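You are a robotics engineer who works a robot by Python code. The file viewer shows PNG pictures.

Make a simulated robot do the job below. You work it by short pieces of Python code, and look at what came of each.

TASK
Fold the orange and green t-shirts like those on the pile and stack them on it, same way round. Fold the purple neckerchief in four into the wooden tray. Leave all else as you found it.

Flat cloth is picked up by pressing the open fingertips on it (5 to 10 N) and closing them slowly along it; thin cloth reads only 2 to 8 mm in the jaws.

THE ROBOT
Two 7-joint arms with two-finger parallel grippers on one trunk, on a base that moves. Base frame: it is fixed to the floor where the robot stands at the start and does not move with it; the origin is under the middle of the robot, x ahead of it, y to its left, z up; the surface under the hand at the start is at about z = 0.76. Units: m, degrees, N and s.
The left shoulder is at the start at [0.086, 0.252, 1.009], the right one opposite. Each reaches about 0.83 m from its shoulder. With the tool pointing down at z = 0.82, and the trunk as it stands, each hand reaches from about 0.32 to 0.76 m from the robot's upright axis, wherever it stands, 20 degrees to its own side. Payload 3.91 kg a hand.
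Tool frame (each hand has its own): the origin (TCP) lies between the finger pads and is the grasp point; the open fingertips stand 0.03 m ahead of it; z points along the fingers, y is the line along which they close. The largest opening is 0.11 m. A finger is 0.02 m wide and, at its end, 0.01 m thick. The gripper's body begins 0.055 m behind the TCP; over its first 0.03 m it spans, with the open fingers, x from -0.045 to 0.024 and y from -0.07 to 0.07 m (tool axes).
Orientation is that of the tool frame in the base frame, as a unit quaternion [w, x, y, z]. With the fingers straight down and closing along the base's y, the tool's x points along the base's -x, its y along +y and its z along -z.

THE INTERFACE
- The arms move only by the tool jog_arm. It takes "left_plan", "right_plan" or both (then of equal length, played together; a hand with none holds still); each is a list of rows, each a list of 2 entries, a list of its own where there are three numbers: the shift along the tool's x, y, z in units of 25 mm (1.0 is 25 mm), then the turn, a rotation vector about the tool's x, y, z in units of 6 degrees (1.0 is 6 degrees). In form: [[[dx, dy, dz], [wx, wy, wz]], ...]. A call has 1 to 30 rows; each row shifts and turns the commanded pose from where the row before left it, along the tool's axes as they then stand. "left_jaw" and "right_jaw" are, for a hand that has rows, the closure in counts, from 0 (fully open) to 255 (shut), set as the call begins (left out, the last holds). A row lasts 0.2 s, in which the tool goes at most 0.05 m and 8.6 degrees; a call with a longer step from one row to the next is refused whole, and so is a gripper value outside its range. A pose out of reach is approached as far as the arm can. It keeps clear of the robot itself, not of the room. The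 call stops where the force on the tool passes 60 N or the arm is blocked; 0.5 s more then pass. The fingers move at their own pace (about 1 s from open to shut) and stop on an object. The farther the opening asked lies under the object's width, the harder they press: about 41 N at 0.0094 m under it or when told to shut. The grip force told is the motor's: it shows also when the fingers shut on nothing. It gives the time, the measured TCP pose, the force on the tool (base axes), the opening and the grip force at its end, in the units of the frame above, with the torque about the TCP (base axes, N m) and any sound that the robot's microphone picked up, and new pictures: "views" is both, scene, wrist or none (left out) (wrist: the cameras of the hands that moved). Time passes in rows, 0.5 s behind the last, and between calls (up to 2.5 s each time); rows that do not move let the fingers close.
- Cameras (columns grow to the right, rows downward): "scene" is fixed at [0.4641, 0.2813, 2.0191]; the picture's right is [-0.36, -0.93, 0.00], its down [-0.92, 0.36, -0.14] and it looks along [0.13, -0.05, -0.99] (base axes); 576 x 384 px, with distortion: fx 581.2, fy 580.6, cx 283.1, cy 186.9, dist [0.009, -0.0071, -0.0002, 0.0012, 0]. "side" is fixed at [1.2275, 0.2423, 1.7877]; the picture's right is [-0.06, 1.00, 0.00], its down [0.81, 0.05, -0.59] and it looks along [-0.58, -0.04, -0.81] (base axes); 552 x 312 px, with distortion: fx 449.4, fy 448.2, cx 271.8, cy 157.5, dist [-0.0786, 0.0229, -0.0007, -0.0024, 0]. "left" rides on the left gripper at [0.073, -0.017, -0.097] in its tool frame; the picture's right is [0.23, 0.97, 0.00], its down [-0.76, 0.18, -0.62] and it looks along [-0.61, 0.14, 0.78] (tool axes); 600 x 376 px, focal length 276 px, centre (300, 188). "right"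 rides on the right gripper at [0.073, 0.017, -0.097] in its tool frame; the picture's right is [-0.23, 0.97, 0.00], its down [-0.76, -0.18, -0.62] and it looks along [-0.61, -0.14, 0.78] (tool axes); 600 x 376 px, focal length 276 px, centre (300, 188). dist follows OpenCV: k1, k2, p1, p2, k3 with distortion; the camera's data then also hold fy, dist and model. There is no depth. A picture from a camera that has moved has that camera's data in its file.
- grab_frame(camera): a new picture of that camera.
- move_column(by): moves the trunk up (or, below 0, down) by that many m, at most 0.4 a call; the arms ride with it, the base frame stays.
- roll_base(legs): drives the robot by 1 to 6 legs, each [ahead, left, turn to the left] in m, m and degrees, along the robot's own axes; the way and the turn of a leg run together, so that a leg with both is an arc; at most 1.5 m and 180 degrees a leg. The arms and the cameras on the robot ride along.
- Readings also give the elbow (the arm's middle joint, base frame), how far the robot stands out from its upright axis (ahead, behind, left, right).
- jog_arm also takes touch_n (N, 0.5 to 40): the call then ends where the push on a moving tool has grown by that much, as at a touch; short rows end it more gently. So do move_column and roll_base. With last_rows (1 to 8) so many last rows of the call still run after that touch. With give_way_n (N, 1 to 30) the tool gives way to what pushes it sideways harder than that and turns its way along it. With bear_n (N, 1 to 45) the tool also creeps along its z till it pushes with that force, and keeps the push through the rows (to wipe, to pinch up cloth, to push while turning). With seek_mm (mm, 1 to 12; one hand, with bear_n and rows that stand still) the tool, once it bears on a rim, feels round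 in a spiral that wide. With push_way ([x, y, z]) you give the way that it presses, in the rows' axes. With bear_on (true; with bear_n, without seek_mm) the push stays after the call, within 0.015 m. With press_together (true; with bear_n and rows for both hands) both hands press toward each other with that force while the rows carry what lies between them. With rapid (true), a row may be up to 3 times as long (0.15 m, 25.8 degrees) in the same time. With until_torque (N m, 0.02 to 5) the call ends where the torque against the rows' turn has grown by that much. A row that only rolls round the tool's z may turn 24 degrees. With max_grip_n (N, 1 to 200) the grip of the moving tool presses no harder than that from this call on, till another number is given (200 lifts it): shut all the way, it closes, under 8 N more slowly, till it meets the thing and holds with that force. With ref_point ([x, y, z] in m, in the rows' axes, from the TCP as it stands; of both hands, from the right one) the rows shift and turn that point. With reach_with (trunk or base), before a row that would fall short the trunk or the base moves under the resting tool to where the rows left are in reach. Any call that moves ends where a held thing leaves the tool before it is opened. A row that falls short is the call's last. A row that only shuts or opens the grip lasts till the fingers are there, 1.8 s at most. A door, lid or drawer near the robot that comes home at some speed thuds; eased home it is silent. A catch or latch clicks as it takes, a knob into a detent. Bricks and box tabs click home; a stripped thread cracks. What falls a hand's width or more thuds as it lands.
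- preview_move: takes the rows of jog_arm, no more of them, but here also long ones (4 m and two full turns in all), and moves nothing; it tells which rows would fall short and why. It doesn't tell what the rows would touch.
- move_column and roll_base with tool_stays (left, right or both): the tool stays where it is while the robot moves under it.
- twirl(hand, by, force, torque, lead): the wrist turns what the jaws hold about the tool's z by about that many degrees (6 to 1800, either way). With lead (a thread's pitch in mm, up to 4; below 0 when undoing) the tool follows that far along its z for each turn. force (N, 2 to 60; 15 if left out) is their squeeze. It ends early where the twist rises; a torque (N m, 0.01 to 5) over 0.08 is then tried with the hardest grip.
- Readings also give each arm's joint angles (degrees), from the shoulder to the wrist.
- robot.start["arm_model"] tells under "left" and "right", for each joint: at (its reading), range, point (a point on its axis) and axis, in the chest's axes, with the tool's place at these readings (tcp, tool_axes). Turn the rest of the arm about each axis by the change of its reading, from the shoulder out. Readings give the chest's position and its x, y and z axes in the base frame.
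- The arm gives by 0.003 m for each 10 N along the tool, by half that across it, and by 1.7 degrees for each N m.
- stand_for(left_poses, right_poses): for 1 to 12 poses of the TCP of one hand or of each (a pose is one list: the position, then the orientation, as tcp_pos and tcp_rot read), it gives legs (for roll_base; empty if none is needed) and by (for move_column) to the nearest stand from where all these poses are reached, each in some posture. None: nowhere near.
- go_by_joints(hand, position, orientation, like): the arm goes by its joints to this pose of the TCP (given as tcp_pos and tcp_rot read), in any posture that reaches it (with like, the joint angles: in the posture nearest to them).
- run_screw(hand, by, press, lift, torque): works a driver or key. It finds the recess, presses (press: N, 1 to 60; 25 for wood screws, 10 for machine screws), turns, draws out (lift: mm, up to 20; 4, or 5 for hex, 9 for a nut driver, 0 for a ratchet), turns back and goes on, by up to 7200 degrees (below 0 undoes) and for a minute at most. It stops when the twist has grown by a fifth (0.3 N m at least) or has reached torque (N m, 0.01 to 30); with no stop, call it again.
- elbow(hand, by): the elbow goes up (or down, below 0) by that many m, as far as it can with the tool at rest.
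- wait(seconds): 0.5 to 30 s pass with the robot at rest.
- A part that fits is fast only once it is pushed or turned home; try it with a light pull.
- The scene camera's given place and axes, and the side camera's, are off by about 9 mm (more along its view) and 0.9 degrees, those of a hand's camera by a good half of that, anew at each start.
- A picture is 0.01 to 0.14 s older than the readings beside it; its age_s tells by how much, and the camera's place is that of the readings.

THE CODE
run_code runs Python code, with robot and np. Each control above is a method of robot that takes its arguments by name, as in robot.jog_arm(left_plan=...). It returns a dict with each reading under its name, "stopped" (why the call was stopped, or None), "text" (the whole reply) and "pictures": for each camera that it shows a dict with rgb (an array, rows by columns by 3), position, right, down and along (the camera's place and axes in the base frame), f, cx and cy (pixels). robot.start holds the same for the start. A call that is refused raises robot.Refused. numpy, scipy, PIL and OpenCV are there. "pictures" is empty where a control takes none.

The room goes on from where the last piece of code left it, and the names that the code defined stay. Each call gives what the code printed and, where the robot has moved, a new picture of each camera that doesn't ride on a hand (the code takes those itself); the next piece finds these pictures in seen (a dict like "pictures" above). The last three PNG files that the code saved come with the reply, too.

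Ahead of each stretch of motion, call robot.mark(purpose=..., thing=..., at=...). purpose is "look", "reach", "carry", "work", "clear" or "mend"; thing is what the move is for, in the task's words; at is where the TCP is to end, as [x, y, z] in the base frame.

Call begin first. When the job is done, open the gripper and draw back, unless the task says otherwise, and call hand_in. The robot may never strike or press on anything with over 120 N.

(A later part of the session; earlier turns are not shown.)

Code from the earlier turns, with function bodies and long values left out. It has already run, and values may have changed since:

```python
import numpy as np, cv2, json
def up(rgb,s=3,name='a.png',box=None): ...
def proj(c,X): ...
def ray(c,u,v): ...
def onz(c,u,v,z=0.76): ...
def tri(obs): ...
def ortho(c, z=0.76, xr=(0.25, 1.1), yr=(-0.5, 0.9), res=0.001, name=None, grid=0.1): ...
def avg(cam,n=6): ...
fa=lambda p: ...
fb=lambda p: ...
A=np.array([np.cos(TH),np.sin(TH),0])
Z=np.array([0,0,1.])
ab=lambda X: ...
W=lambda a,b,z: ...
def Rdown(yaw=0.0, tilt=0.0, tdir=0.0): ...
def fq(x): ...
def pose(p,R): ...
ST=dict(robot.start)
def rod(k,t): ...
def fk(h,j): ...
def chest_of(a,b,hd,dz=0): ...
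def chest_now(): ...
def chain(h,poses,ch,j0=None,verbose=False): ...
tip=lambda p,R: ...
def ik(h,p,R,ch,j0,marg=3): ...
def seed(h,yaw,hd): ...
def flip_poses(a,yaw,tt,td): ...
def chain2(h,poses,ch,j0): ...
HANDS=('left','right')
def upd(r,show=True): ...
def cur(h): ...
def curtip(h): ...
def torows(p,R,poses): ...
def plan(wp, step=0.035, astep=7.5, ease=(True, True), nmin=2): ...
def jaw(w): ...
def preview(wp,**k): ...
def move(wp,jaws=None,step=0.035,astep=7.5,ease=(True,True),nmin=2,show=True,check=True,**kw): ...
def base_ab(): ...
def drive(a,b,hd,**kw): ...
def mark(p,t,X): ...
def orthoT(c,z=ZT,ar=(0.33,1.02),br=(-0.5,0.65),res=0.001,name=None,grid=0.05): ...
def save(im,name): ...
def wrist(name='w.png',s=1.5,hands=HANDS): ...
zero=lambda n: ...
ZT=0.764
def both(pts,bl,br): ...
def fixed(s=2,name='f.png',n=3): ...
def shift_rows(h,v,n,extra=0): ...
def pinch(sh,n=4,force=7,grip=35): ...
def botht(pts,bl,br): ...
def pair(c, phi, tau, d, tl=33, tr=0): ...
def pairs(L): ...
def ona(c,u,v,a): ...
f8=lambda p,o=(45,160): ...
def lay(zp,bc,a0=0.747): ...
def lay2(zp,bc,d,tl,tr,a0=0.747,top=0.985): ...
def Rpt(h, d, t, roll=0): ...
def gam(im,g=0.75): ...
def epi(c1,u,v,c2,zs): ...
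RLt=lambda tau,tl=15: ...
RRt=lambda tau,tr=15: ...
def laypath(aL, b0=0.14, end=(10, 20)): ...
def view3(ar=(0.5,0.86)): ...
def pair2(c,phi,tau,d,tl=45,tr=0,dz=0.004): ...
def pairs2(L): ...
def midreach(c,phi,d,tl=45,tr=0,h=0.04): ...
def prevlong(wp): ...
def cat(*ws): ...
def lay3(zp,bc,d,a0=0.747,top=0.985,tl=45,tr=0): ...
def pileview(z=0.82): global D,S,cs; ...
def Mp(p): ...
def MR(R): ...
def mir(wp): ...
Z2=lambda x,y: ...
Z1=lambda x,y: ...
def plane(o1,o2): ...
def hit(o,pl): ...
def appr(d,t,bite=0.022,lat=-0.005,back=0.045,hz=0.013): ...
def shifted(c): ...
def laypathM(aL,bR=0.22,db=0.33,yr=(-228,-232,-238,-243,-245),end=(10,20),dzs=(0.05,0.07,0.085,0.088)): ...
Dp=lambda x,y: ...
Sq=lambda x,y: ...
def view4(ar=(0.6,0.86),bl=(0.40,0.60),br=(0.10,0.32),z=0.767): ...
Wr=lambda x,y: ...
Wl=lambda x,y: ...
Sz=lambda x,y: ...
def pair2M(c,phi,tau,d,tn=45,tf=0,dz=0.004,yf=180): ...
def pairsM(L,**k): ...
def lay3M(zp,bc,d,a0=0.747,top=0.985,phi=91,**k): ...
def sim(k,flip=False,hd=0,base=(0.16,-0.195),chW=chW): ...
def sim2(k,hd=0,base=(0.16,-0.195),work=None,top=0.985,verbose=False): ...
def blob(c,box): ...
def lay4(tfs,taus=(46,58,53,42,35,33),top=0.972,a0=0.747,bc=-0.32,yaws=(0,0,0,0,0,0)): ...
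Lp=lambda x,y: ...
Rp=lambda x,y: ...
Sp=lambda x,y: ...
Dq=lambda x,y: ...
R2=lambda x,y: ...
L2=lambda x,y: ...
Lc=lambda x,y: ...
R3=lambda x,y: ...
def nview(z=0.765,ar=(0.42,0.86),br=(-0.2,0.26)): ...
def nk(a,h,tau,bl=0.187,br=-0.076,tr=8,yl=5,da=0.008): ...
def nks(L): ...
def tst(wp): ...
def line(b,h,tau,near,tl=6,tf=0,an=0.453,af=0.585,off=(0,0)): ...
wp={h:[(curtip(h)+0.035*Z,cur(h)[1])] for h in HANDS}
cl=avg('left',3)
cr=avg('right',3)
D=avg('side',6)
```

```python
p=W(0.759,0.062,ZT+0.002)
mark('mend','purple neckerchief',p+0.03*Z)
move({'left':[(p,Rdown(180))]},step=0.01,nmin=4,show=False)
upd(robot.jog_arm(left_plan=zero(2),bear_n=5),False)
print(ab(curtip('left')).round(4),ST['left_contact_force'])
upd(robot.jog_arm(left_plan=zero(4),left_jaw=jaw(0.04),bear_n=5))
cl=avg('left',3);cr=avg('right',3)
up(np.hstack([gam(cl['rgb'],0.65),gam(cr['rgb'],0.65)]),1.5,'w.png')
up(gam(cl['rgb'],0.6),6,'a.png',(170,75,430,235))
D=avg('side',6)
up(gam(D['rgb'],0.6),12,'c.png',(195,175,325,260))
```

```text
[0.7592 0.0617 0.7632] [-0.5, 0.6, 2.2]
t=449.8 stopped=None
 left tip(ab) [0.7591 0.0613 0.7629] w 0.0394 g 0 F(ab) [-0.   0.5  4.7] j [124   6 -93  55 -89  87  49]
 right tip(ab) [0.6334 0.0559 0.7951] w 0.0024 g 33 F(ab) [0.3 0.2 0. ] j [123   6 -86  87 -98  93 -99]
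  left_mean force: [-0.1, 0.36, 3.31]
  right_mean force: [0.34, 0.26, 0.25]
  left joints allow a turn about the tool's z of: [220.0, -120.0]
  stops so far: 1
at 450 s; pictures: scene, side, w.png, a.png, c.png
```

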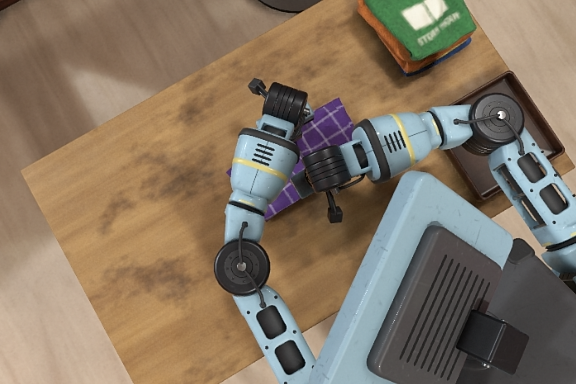

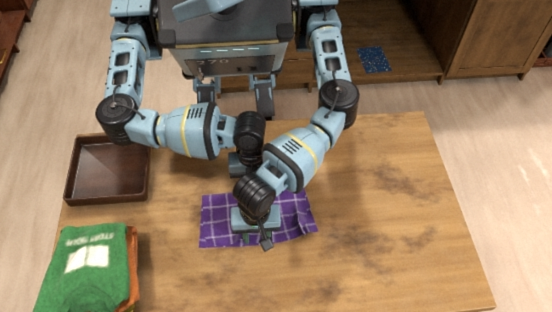

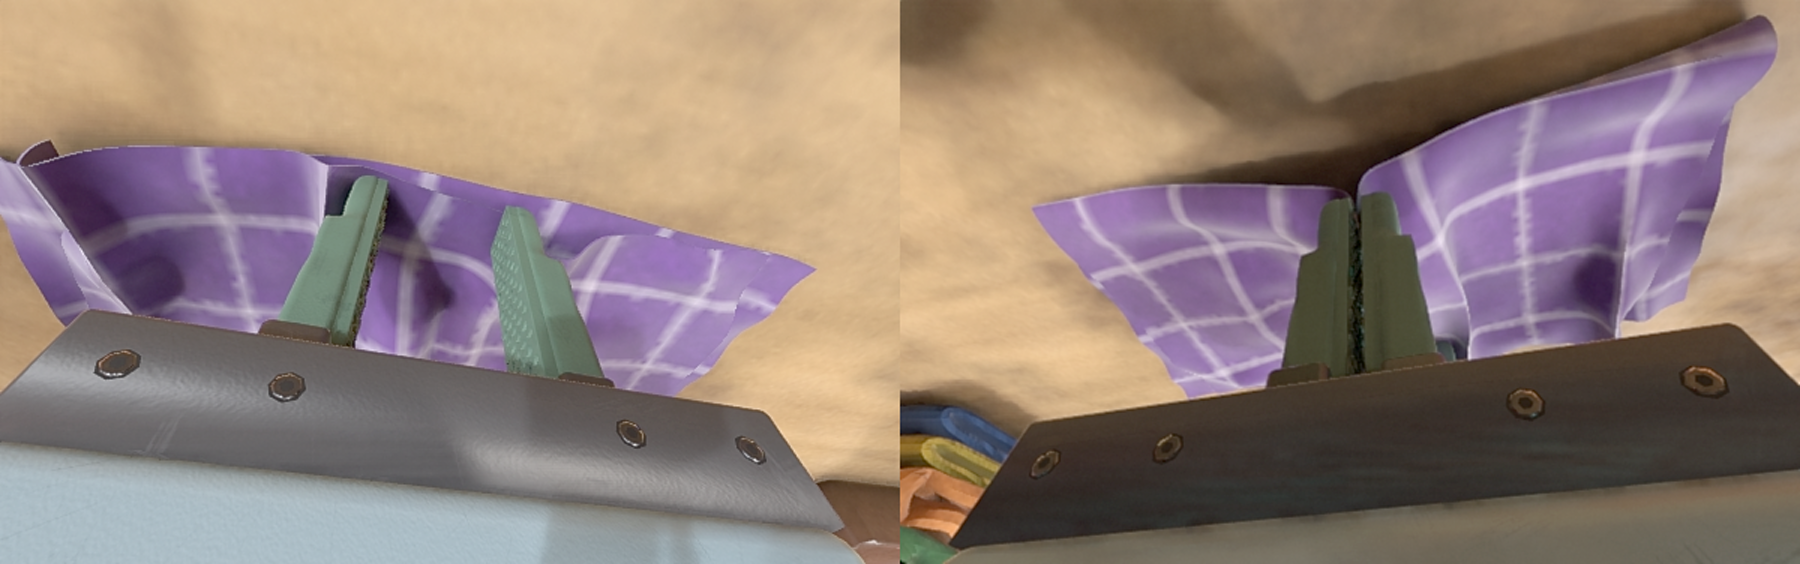

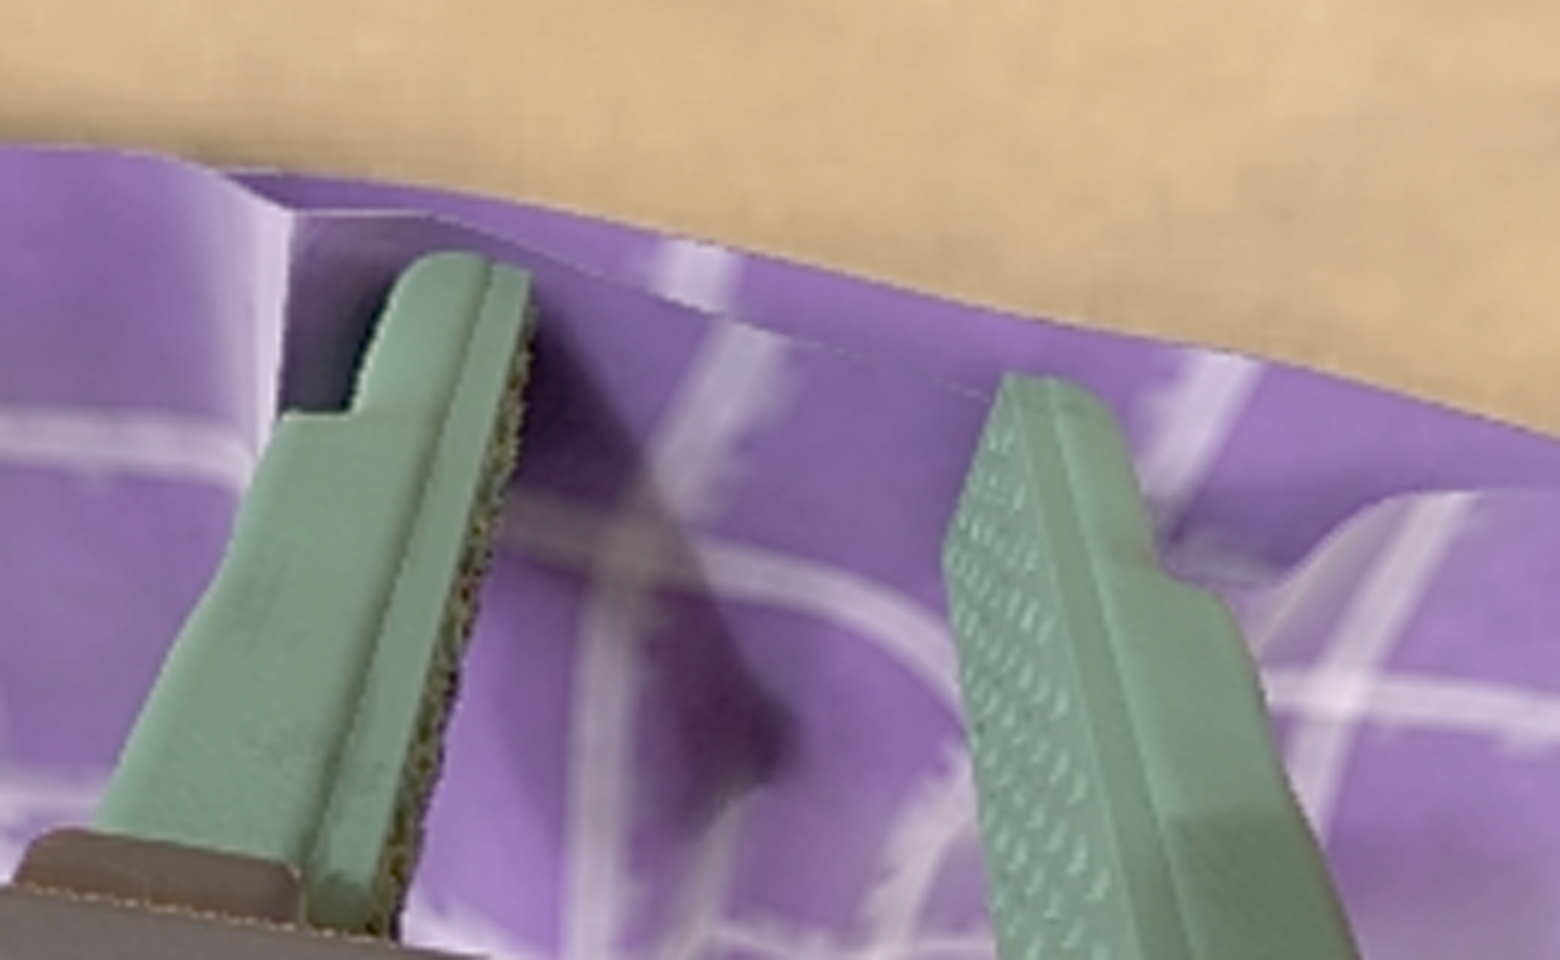

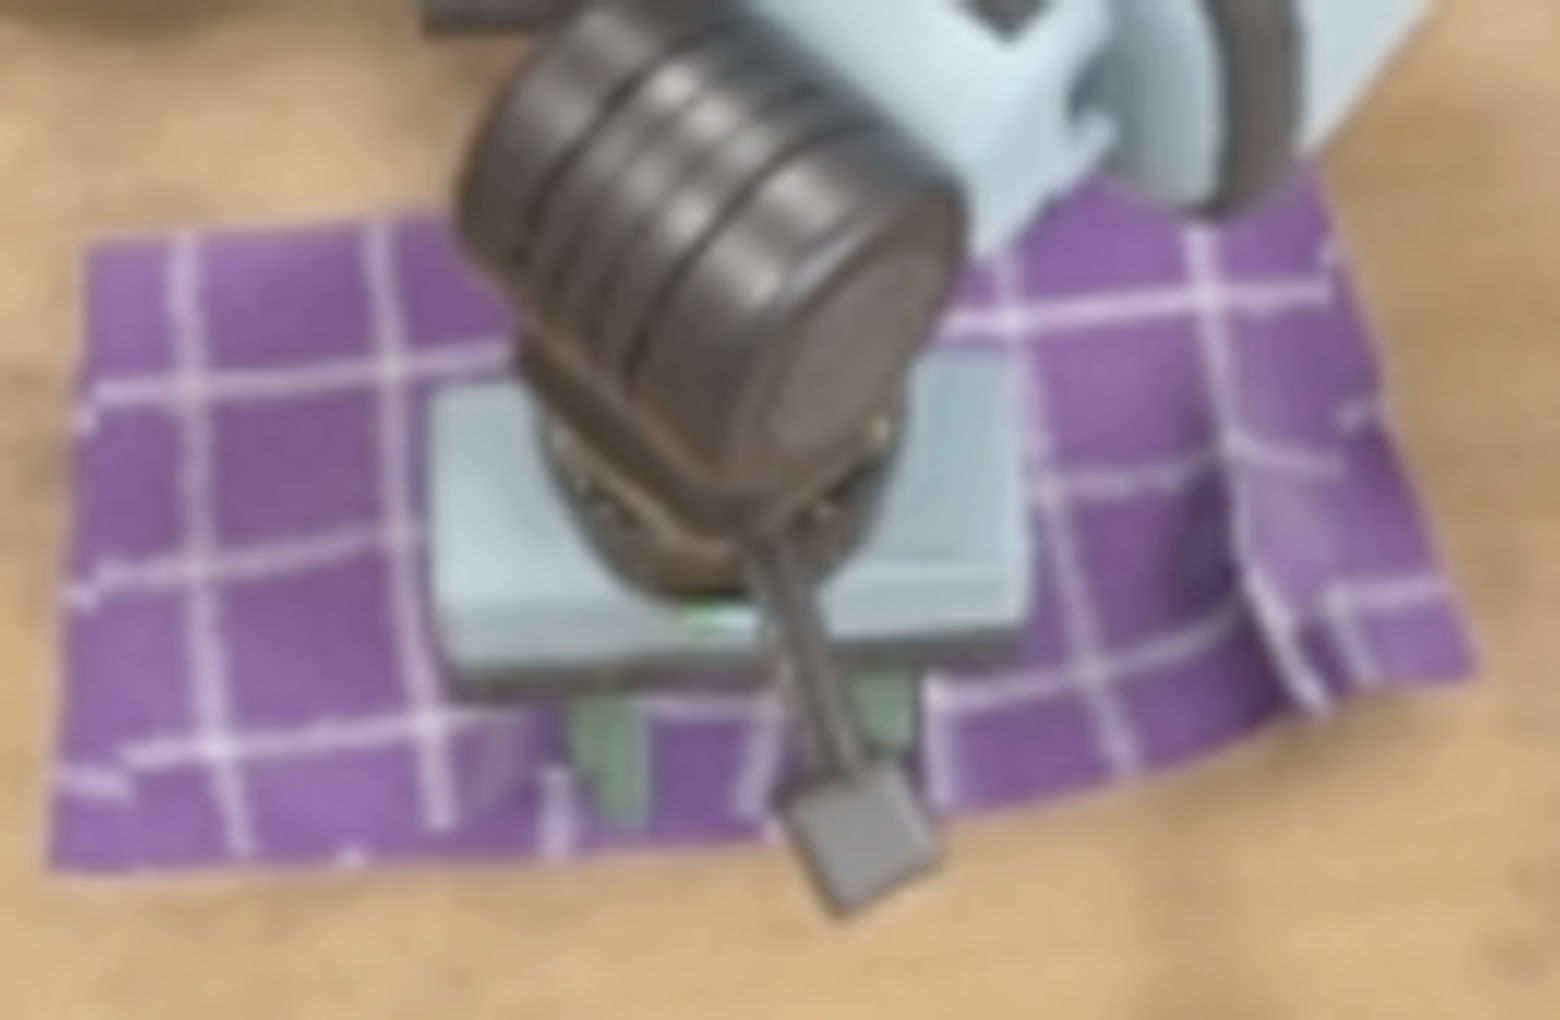

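```python
mark('mend','purple neckerchief',W(0.765,0.065,ZT+0.03))
upd(robot.jog_arm(left_plan=shift_rows('left',-0.008*A,3,0),bear_n=4),False)
print(ab(curtip('left')).round(4))
cl0=avg('left',2)
Rt=Rdown(180,7,180)
move({'left':[(W(0.7515,0.0615,ZT+0.008),Rdown(180,1,180)),(W(0.759,0.064,ZT+0.011),Rdown(180,4,180)),(W(0.764,0.065,ZT+0.005),Rt)]},step=0.008,nmin=4)
cl=avg('left',3)
up(gam(cl0['rgb'],0.6),4,'b.png',(170,75,430,235))
up(gam(cl['rgb'],0.6),6,'a.png',(170,75,430,235))
save(orthoT(cl,0.763,ar=(0.72,0.80),br=(0.0,0.13),res=0.0001,grid=0.01),'o.png')
```

```text
[0.7518 0.0617 0.7628]
t=452.3 stopped=None
 left tip(ab) [0.7634 0.0643 0.7675] w 0.0398 g 0 F(ab) [-0.4  0.5  0.3] j [124   0 -92  38 -85  93  39]
 right tip(ab) [0.6336 0.0559 0.7951] w 0.0024 g 32 F(ab) [0.  0.1 0.5] j [123   6 -86  87 -98  93 -99]
  left joints allow a turn about the tool's z of: [210.0, -130.0]
  stops so far: 1
at 452 s; pictures: scene, side, b.png, a.png, o.png
```

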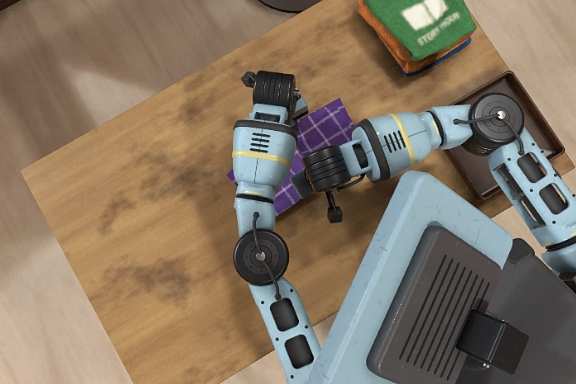

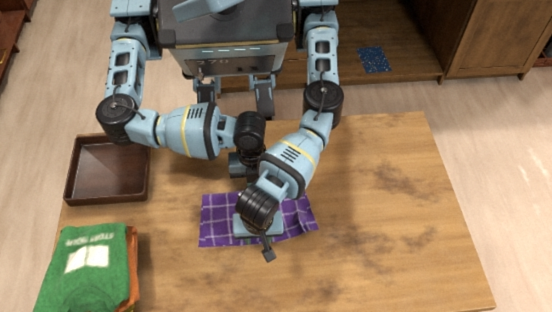

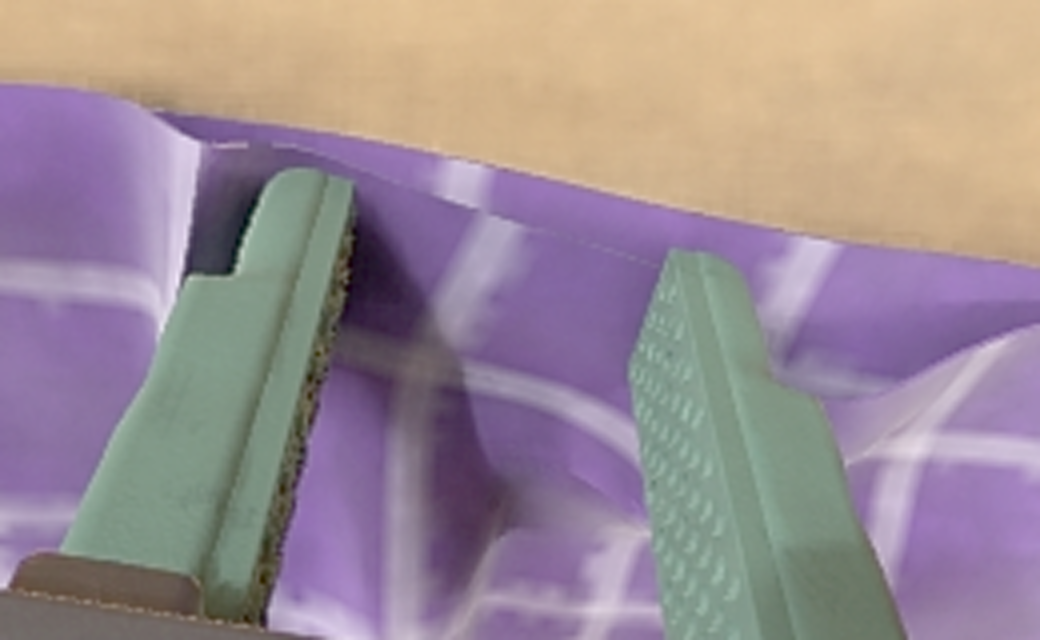

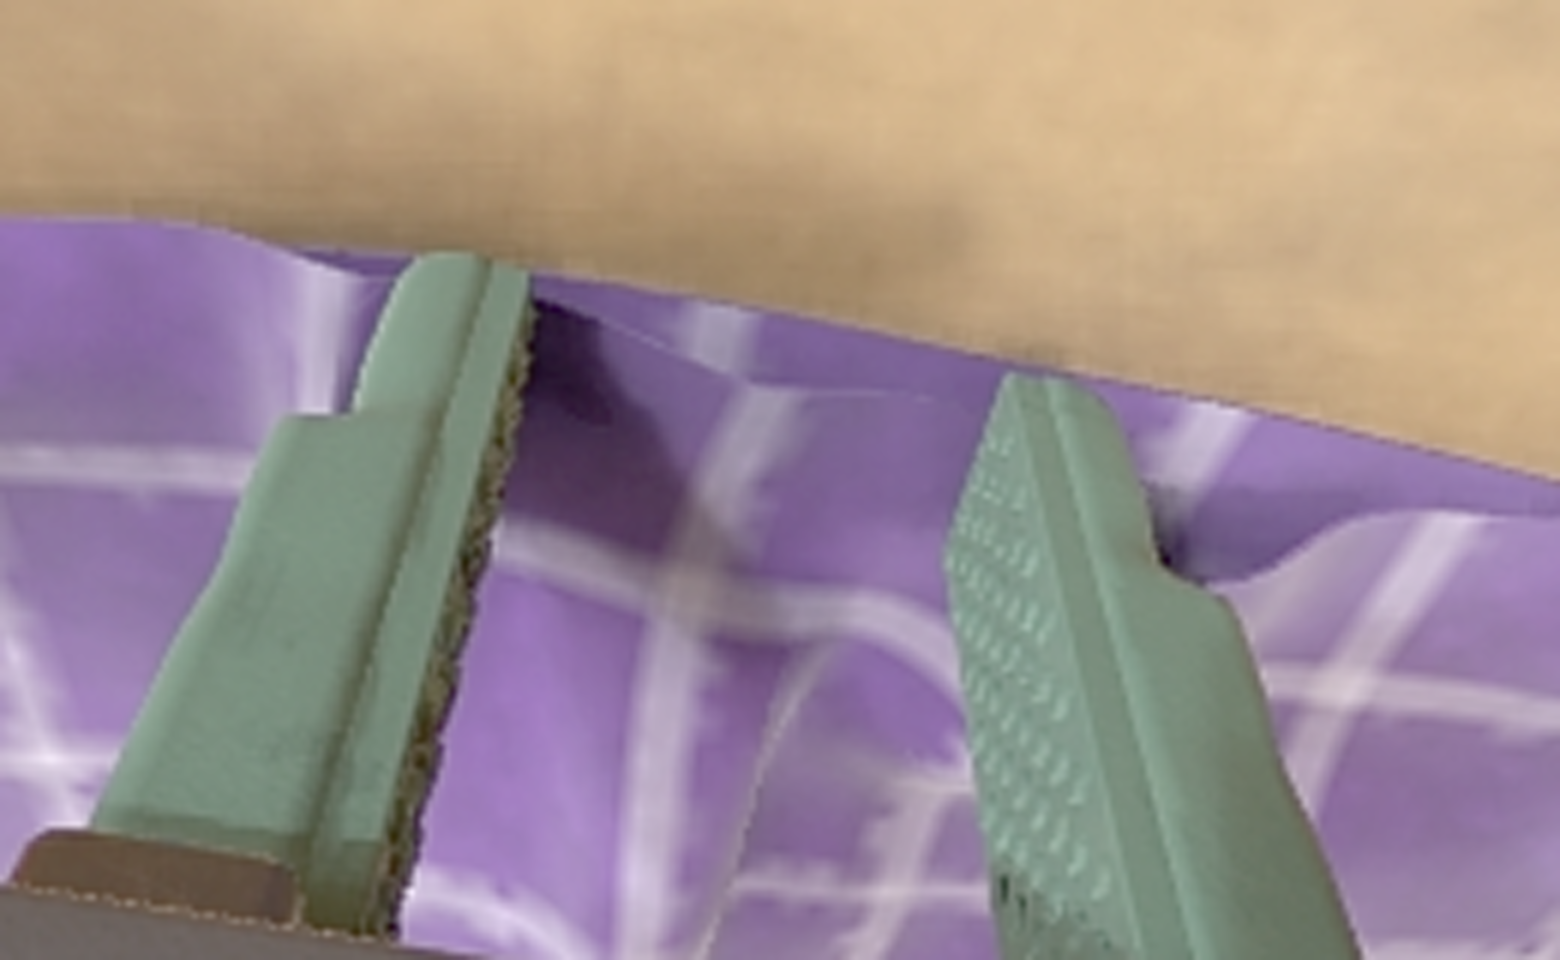

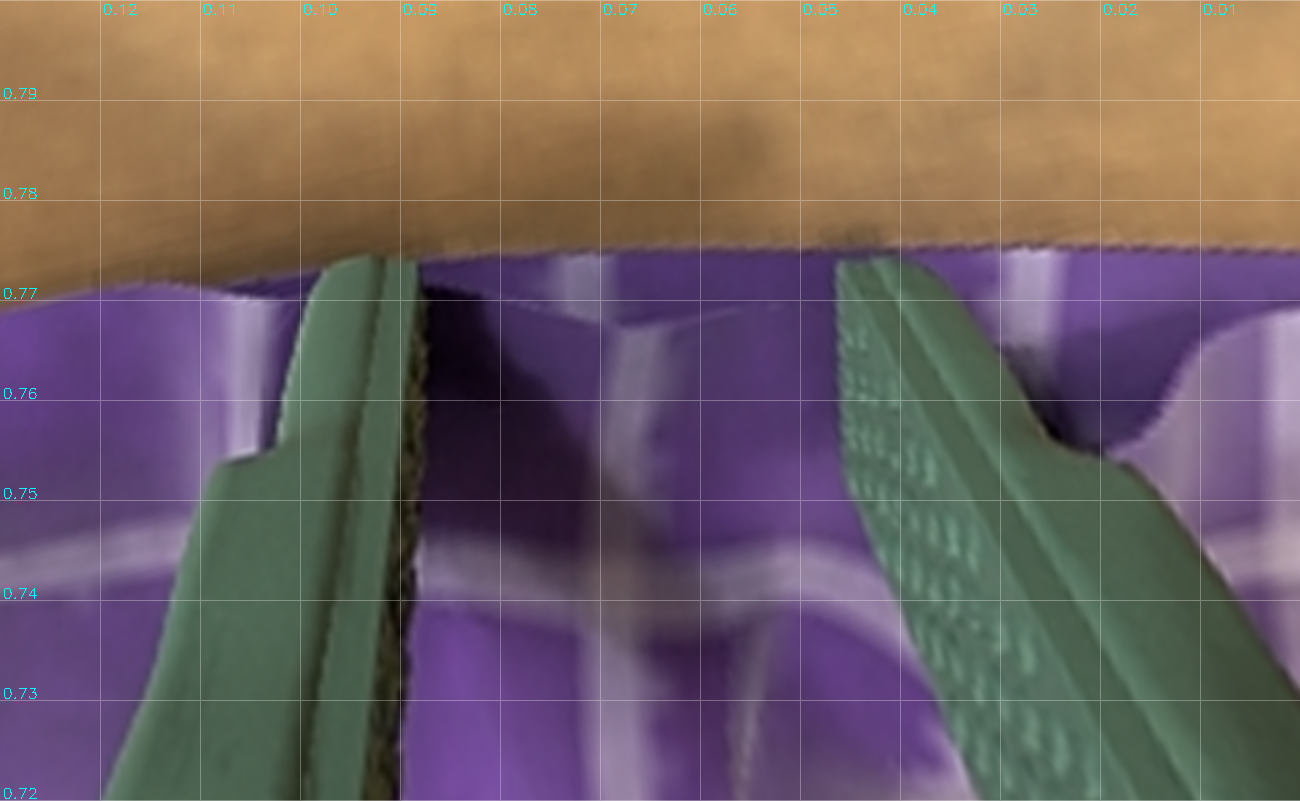

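```python
p=W(0.7605,0.066,ZT+0.001)
mark('mend','purple neckerchief',p+0.03*Z)
move({'left':[(p,Rt)]},step=0.004,nmin=2,show=False)
pinch({'left':0*A},force=8)
cl=avg('left',3);cr=avg('right',3)
up(np.hstack([gam(cl['rgb'],0.65),gam(cr['rgb'],0.65)]),1.5,'w.png')
up(gam(cl['rgb'],0.6),6,'a.png',(170,75,430,235))
D=avg('side',6)
up(gam(D['rgb'],0.6),12,'c.png',(195,175,325,260))
```

```text
press [(array([0.7598, 0.0668, 0.7634]), 8.2)]
t=456.7 stopped=None
 left tip(ab) [0.76   0.0664 0.7635] w 0.0020 g 38 F(ab) [-0.   1.   7.6] j [124   1 -92  42 -85  92  41]
 right tip(ab) [0.6332 0.0558 0.7952] w 0.0024 g 32 F(ab) [0.2 0.1 0.5] j [123   6 -86  87 -98  93 -99]
  left_mean force: [-0.14, 0.99, 7.97]
  right_mean force: [0.1, 0.1, 0.35]
  left joints allow a turn about the tool's z of: [210.0, -130.0]
  stops so far: 1
at 457 s; pictures: scene, side, w.png, a.png, c.png
```

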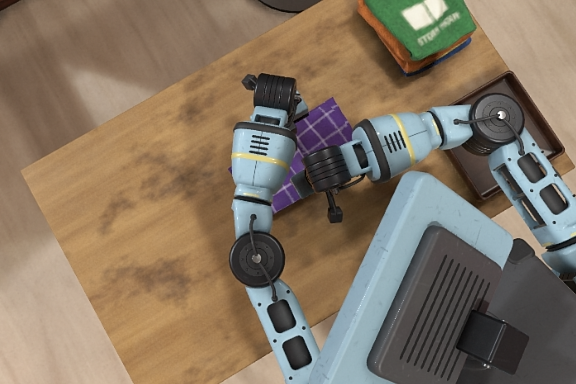

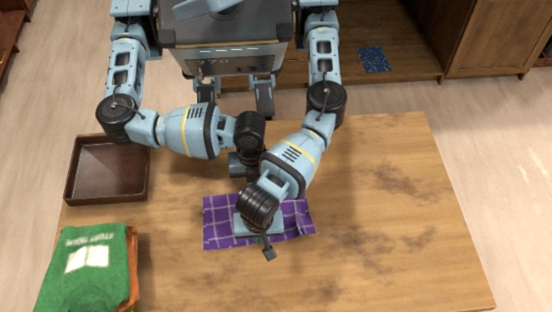

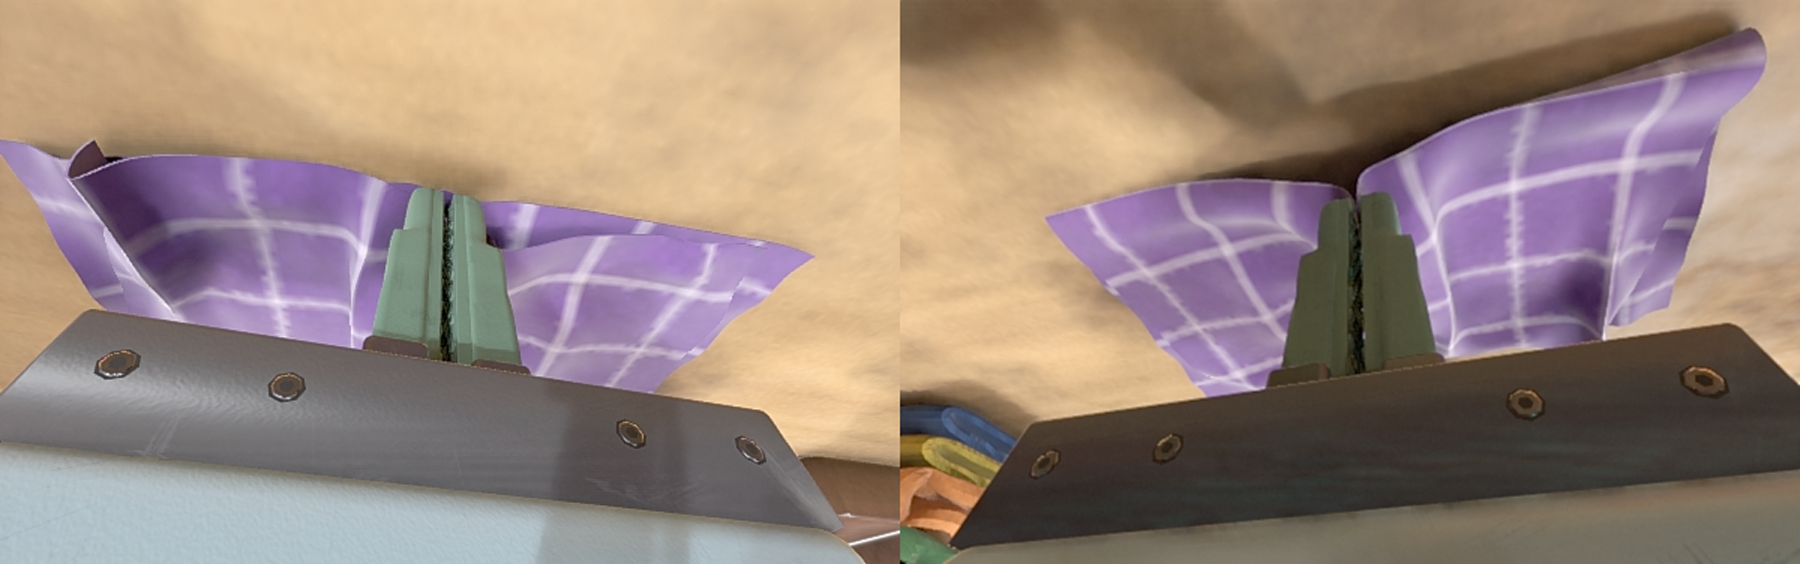

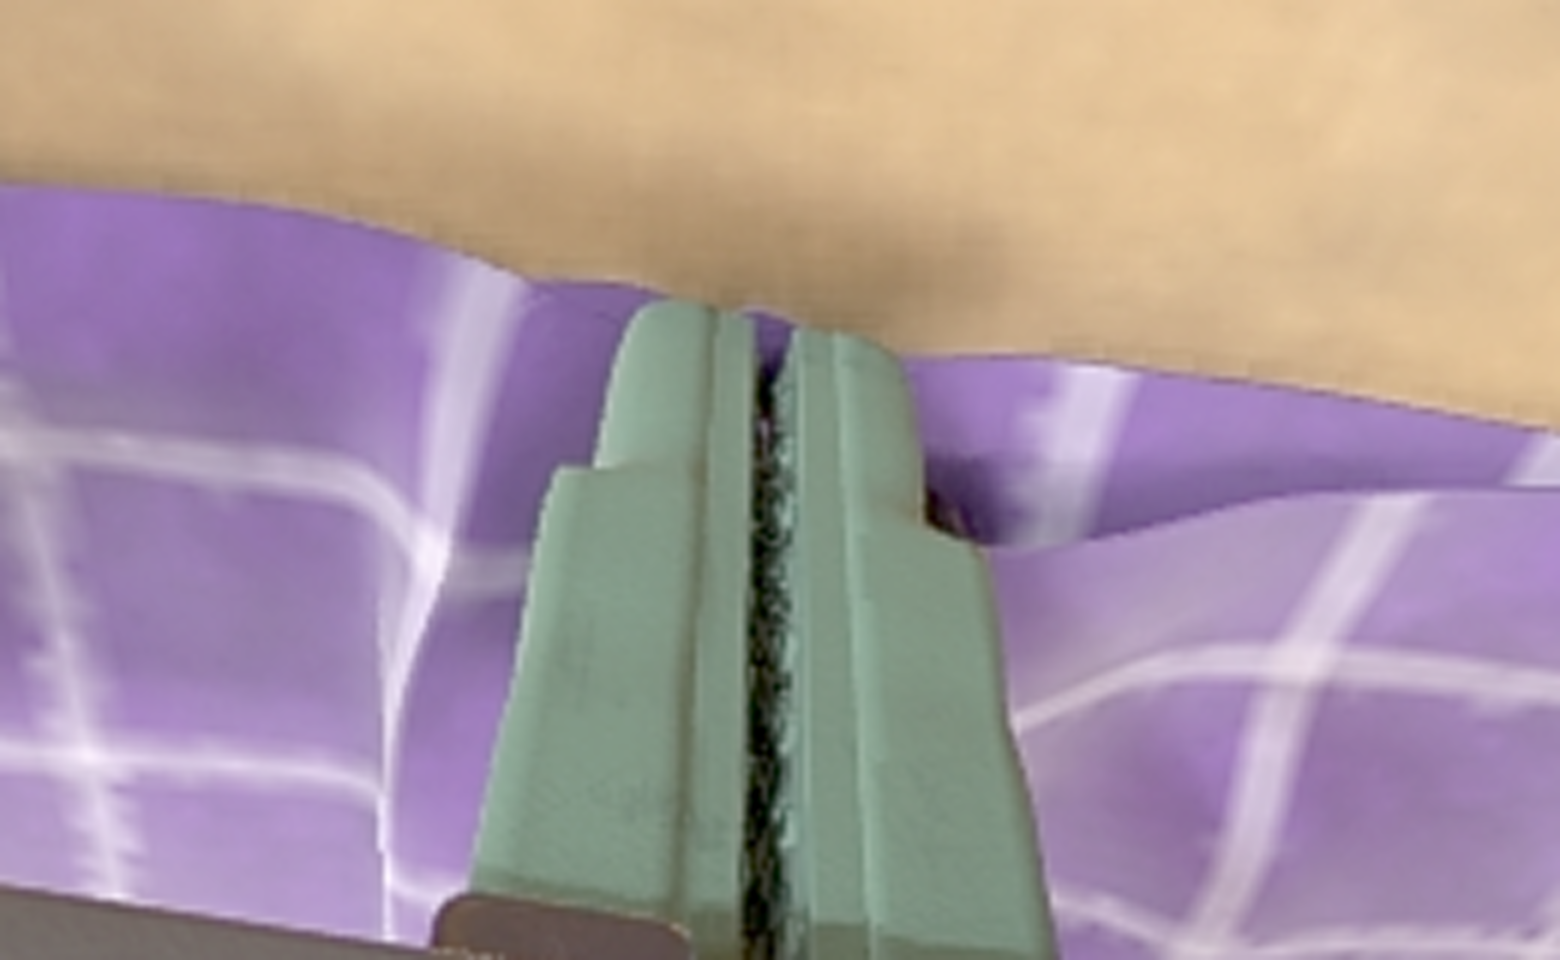

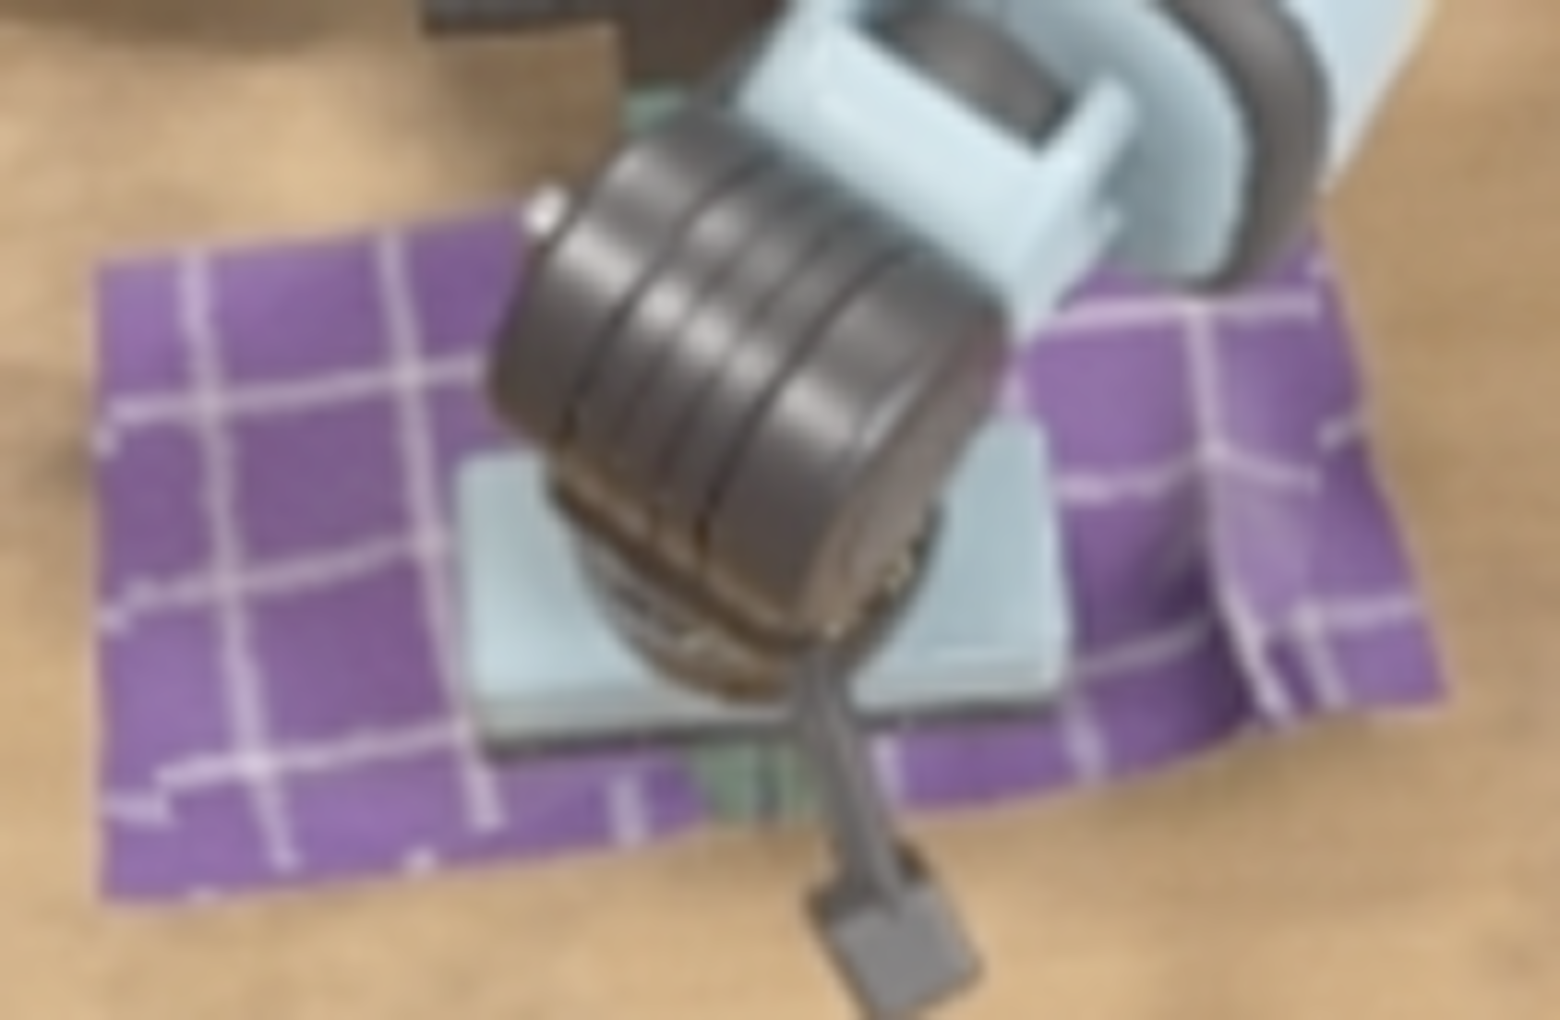

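```python
wp={'left':[(W(0.760,0.064,ZT+0.03),Rdown(180,4,180)),(W(0.758,0.062,ZT+0.06),Rdown(180,1,180))],
    'right':[(W(0.631,0.056,ZT+0.04),Rdown(0,6,0)),(W(0.628,0.056,ZT+0.06),Rdown(0,7,0))]}
mark('work','purple neckerchief',W(0.695,0.06,ZT+0.09))
move(wp,step=0.012,nmin=4)
cl=avg('left',3);cr=avg('right',3)
up(np.hstack([gam(cl['rgb'],0.65),gam(cr['rgb'],0.65)]),1.5,'w.png')
up(gam(cl['rgb'],0.6),6,'a.png',(170,55,430,215))
D=avg('side',6)
up(gam(D['rgb'],0.6),12,'c.png',(195,175,325,260))
```

```text
t=458.7 stopped=None
 left tip(ab) [0.7579 0.062  0.8197] w 0.0020 g 38 F(ab) [-0.5  0.5  0.5] j [129   6 -91  53 -86  93  48]
 right tip(ab) [0.6282 0.0567 0.8242] w 0.0024 g 32 F(ab) [0.  0.1 0.4] j [125   6 -84  89 -97  95 -98]
  left joints allow a turn about the tool's z of: [220.0, -120.0]
  right joints allow a turn about the tool's z of: [110.0, -70.0]
  stops so far: 1
at 459 s; pictures: scene, side, w.png, a.png, c.png
```

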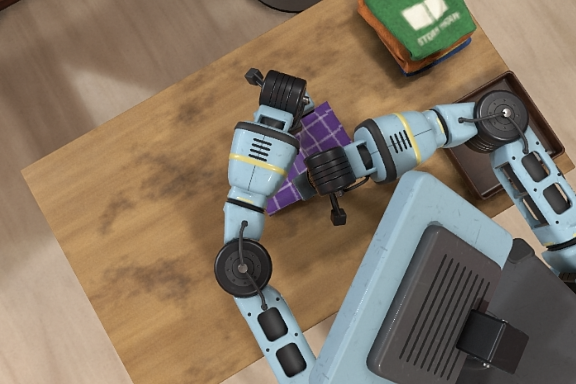

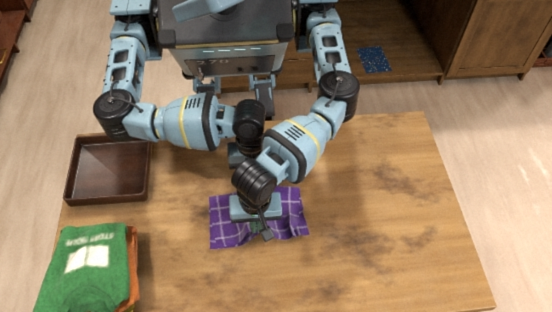

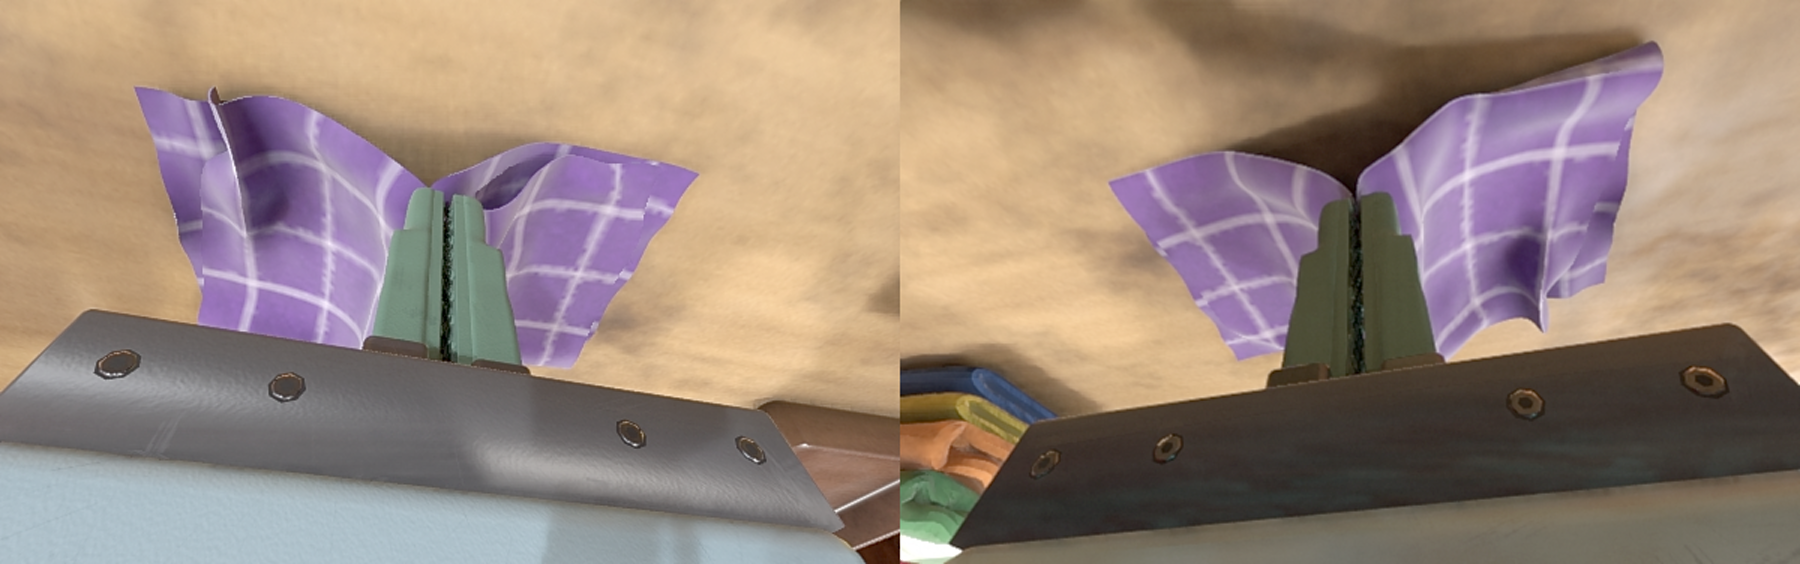

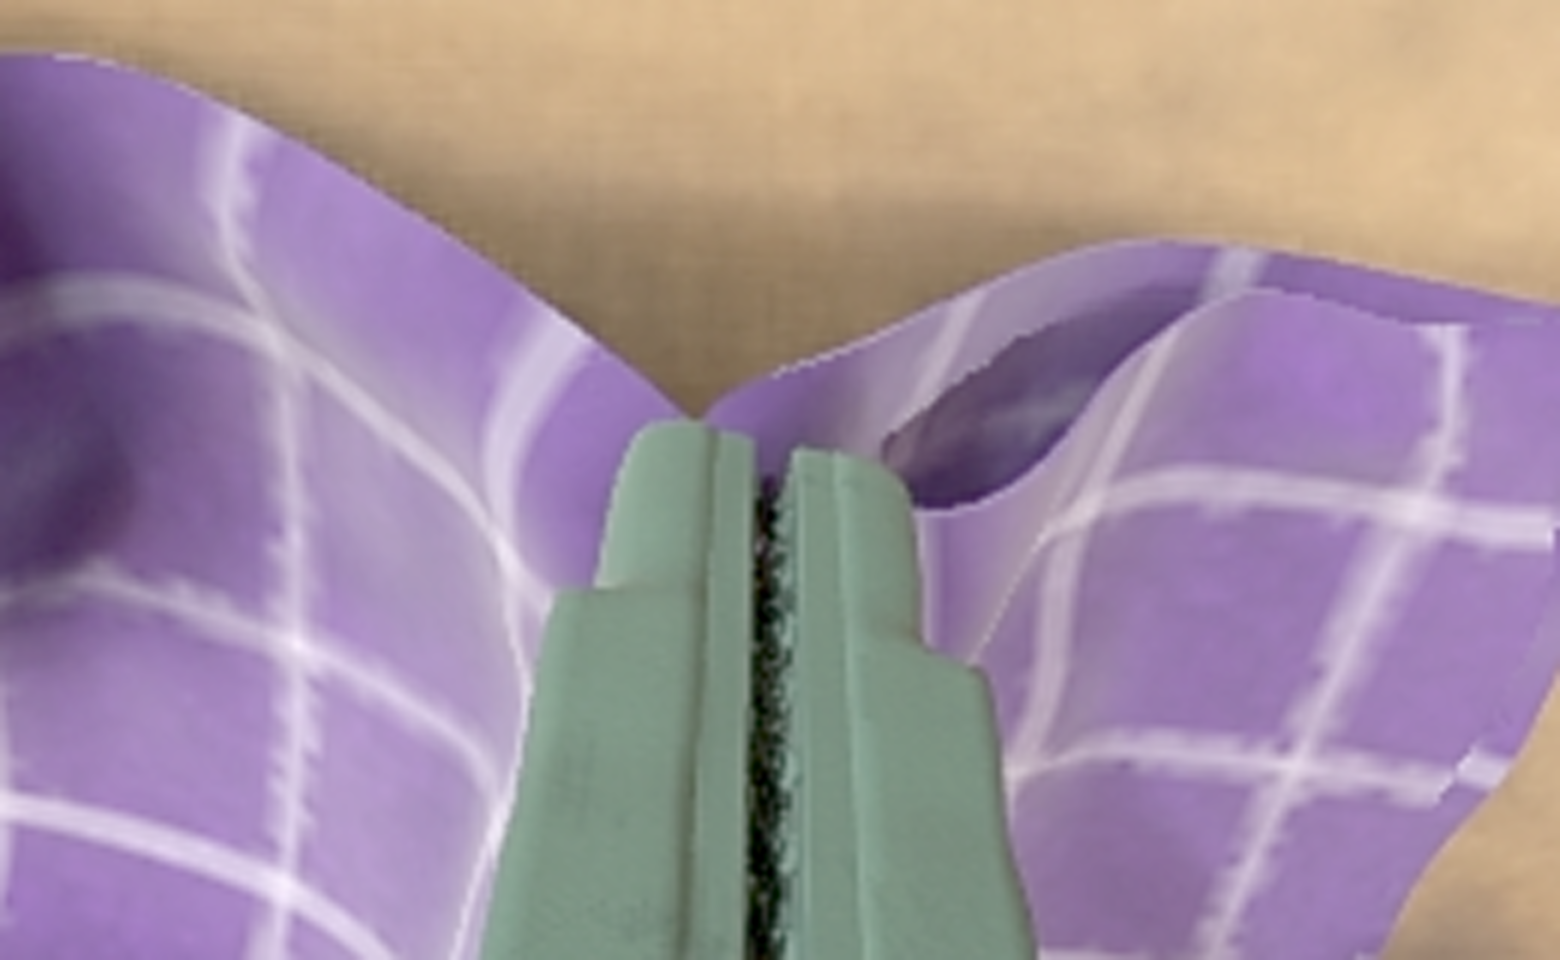

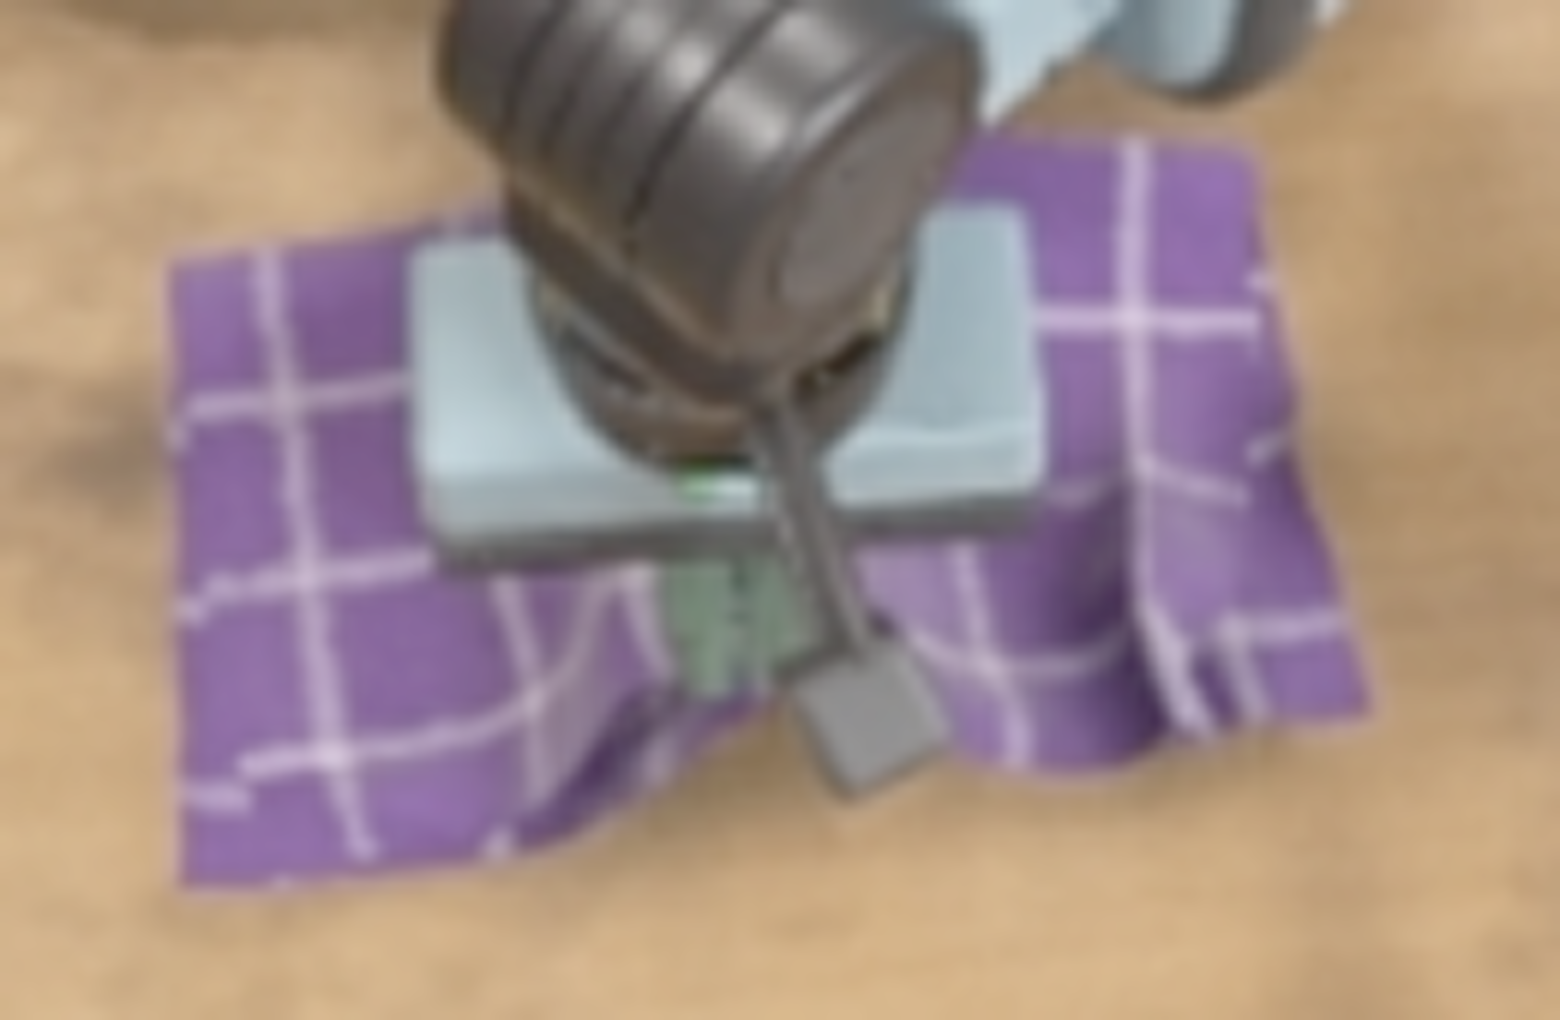

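```python
wp={'left':[(W(0.754,0.062,ZT+0.125),Rdown(180,0,180))],
    'right':[(W(0.622,0.056,ZT+0.123),Rdown(0,8,0))]}
mark('work','purple neckerchief',W(0.69,0.06,ZT+0.155))
move(wp,step=0.018,nmin=4)
cl=avg('left',3);cr=avg('right',3)
up(np.hstack([gam(cl['rgb'],0.65),gam(cr['rgb'],0.65)]),1.5,'w.png')
up(gam(cl['rgb'],0.6),6,'a.png',(170,25,430,215))
D=avg('side',6)
up(gam(D['rgb'],0.6),12,'c.png',(195,175,325,260))
```

```text
t=460.3 stopped=None
 left tip(ab) [0.7538 0.0623 0.8895] w 0.0020 g 38 F(ab) [-0.1  0.4  0.4] j [135   6 -88  54 -84  98  49]
 right tip(ab) [0.6225 0.0556 0.887 ] w 0.0024 g 32 F(ab) [0.1 0.1 0.5] j [131   6 -80  89 -92 100 -98]
  left joints allow a turn about the tool's z of: [220.0, -120.0]
  right joints allow a turn about the tool's z of: [90.0, -70.0]
  stops so far: 1
at 460 s; pictures: scene, side, w.png, a.png, c.png
```

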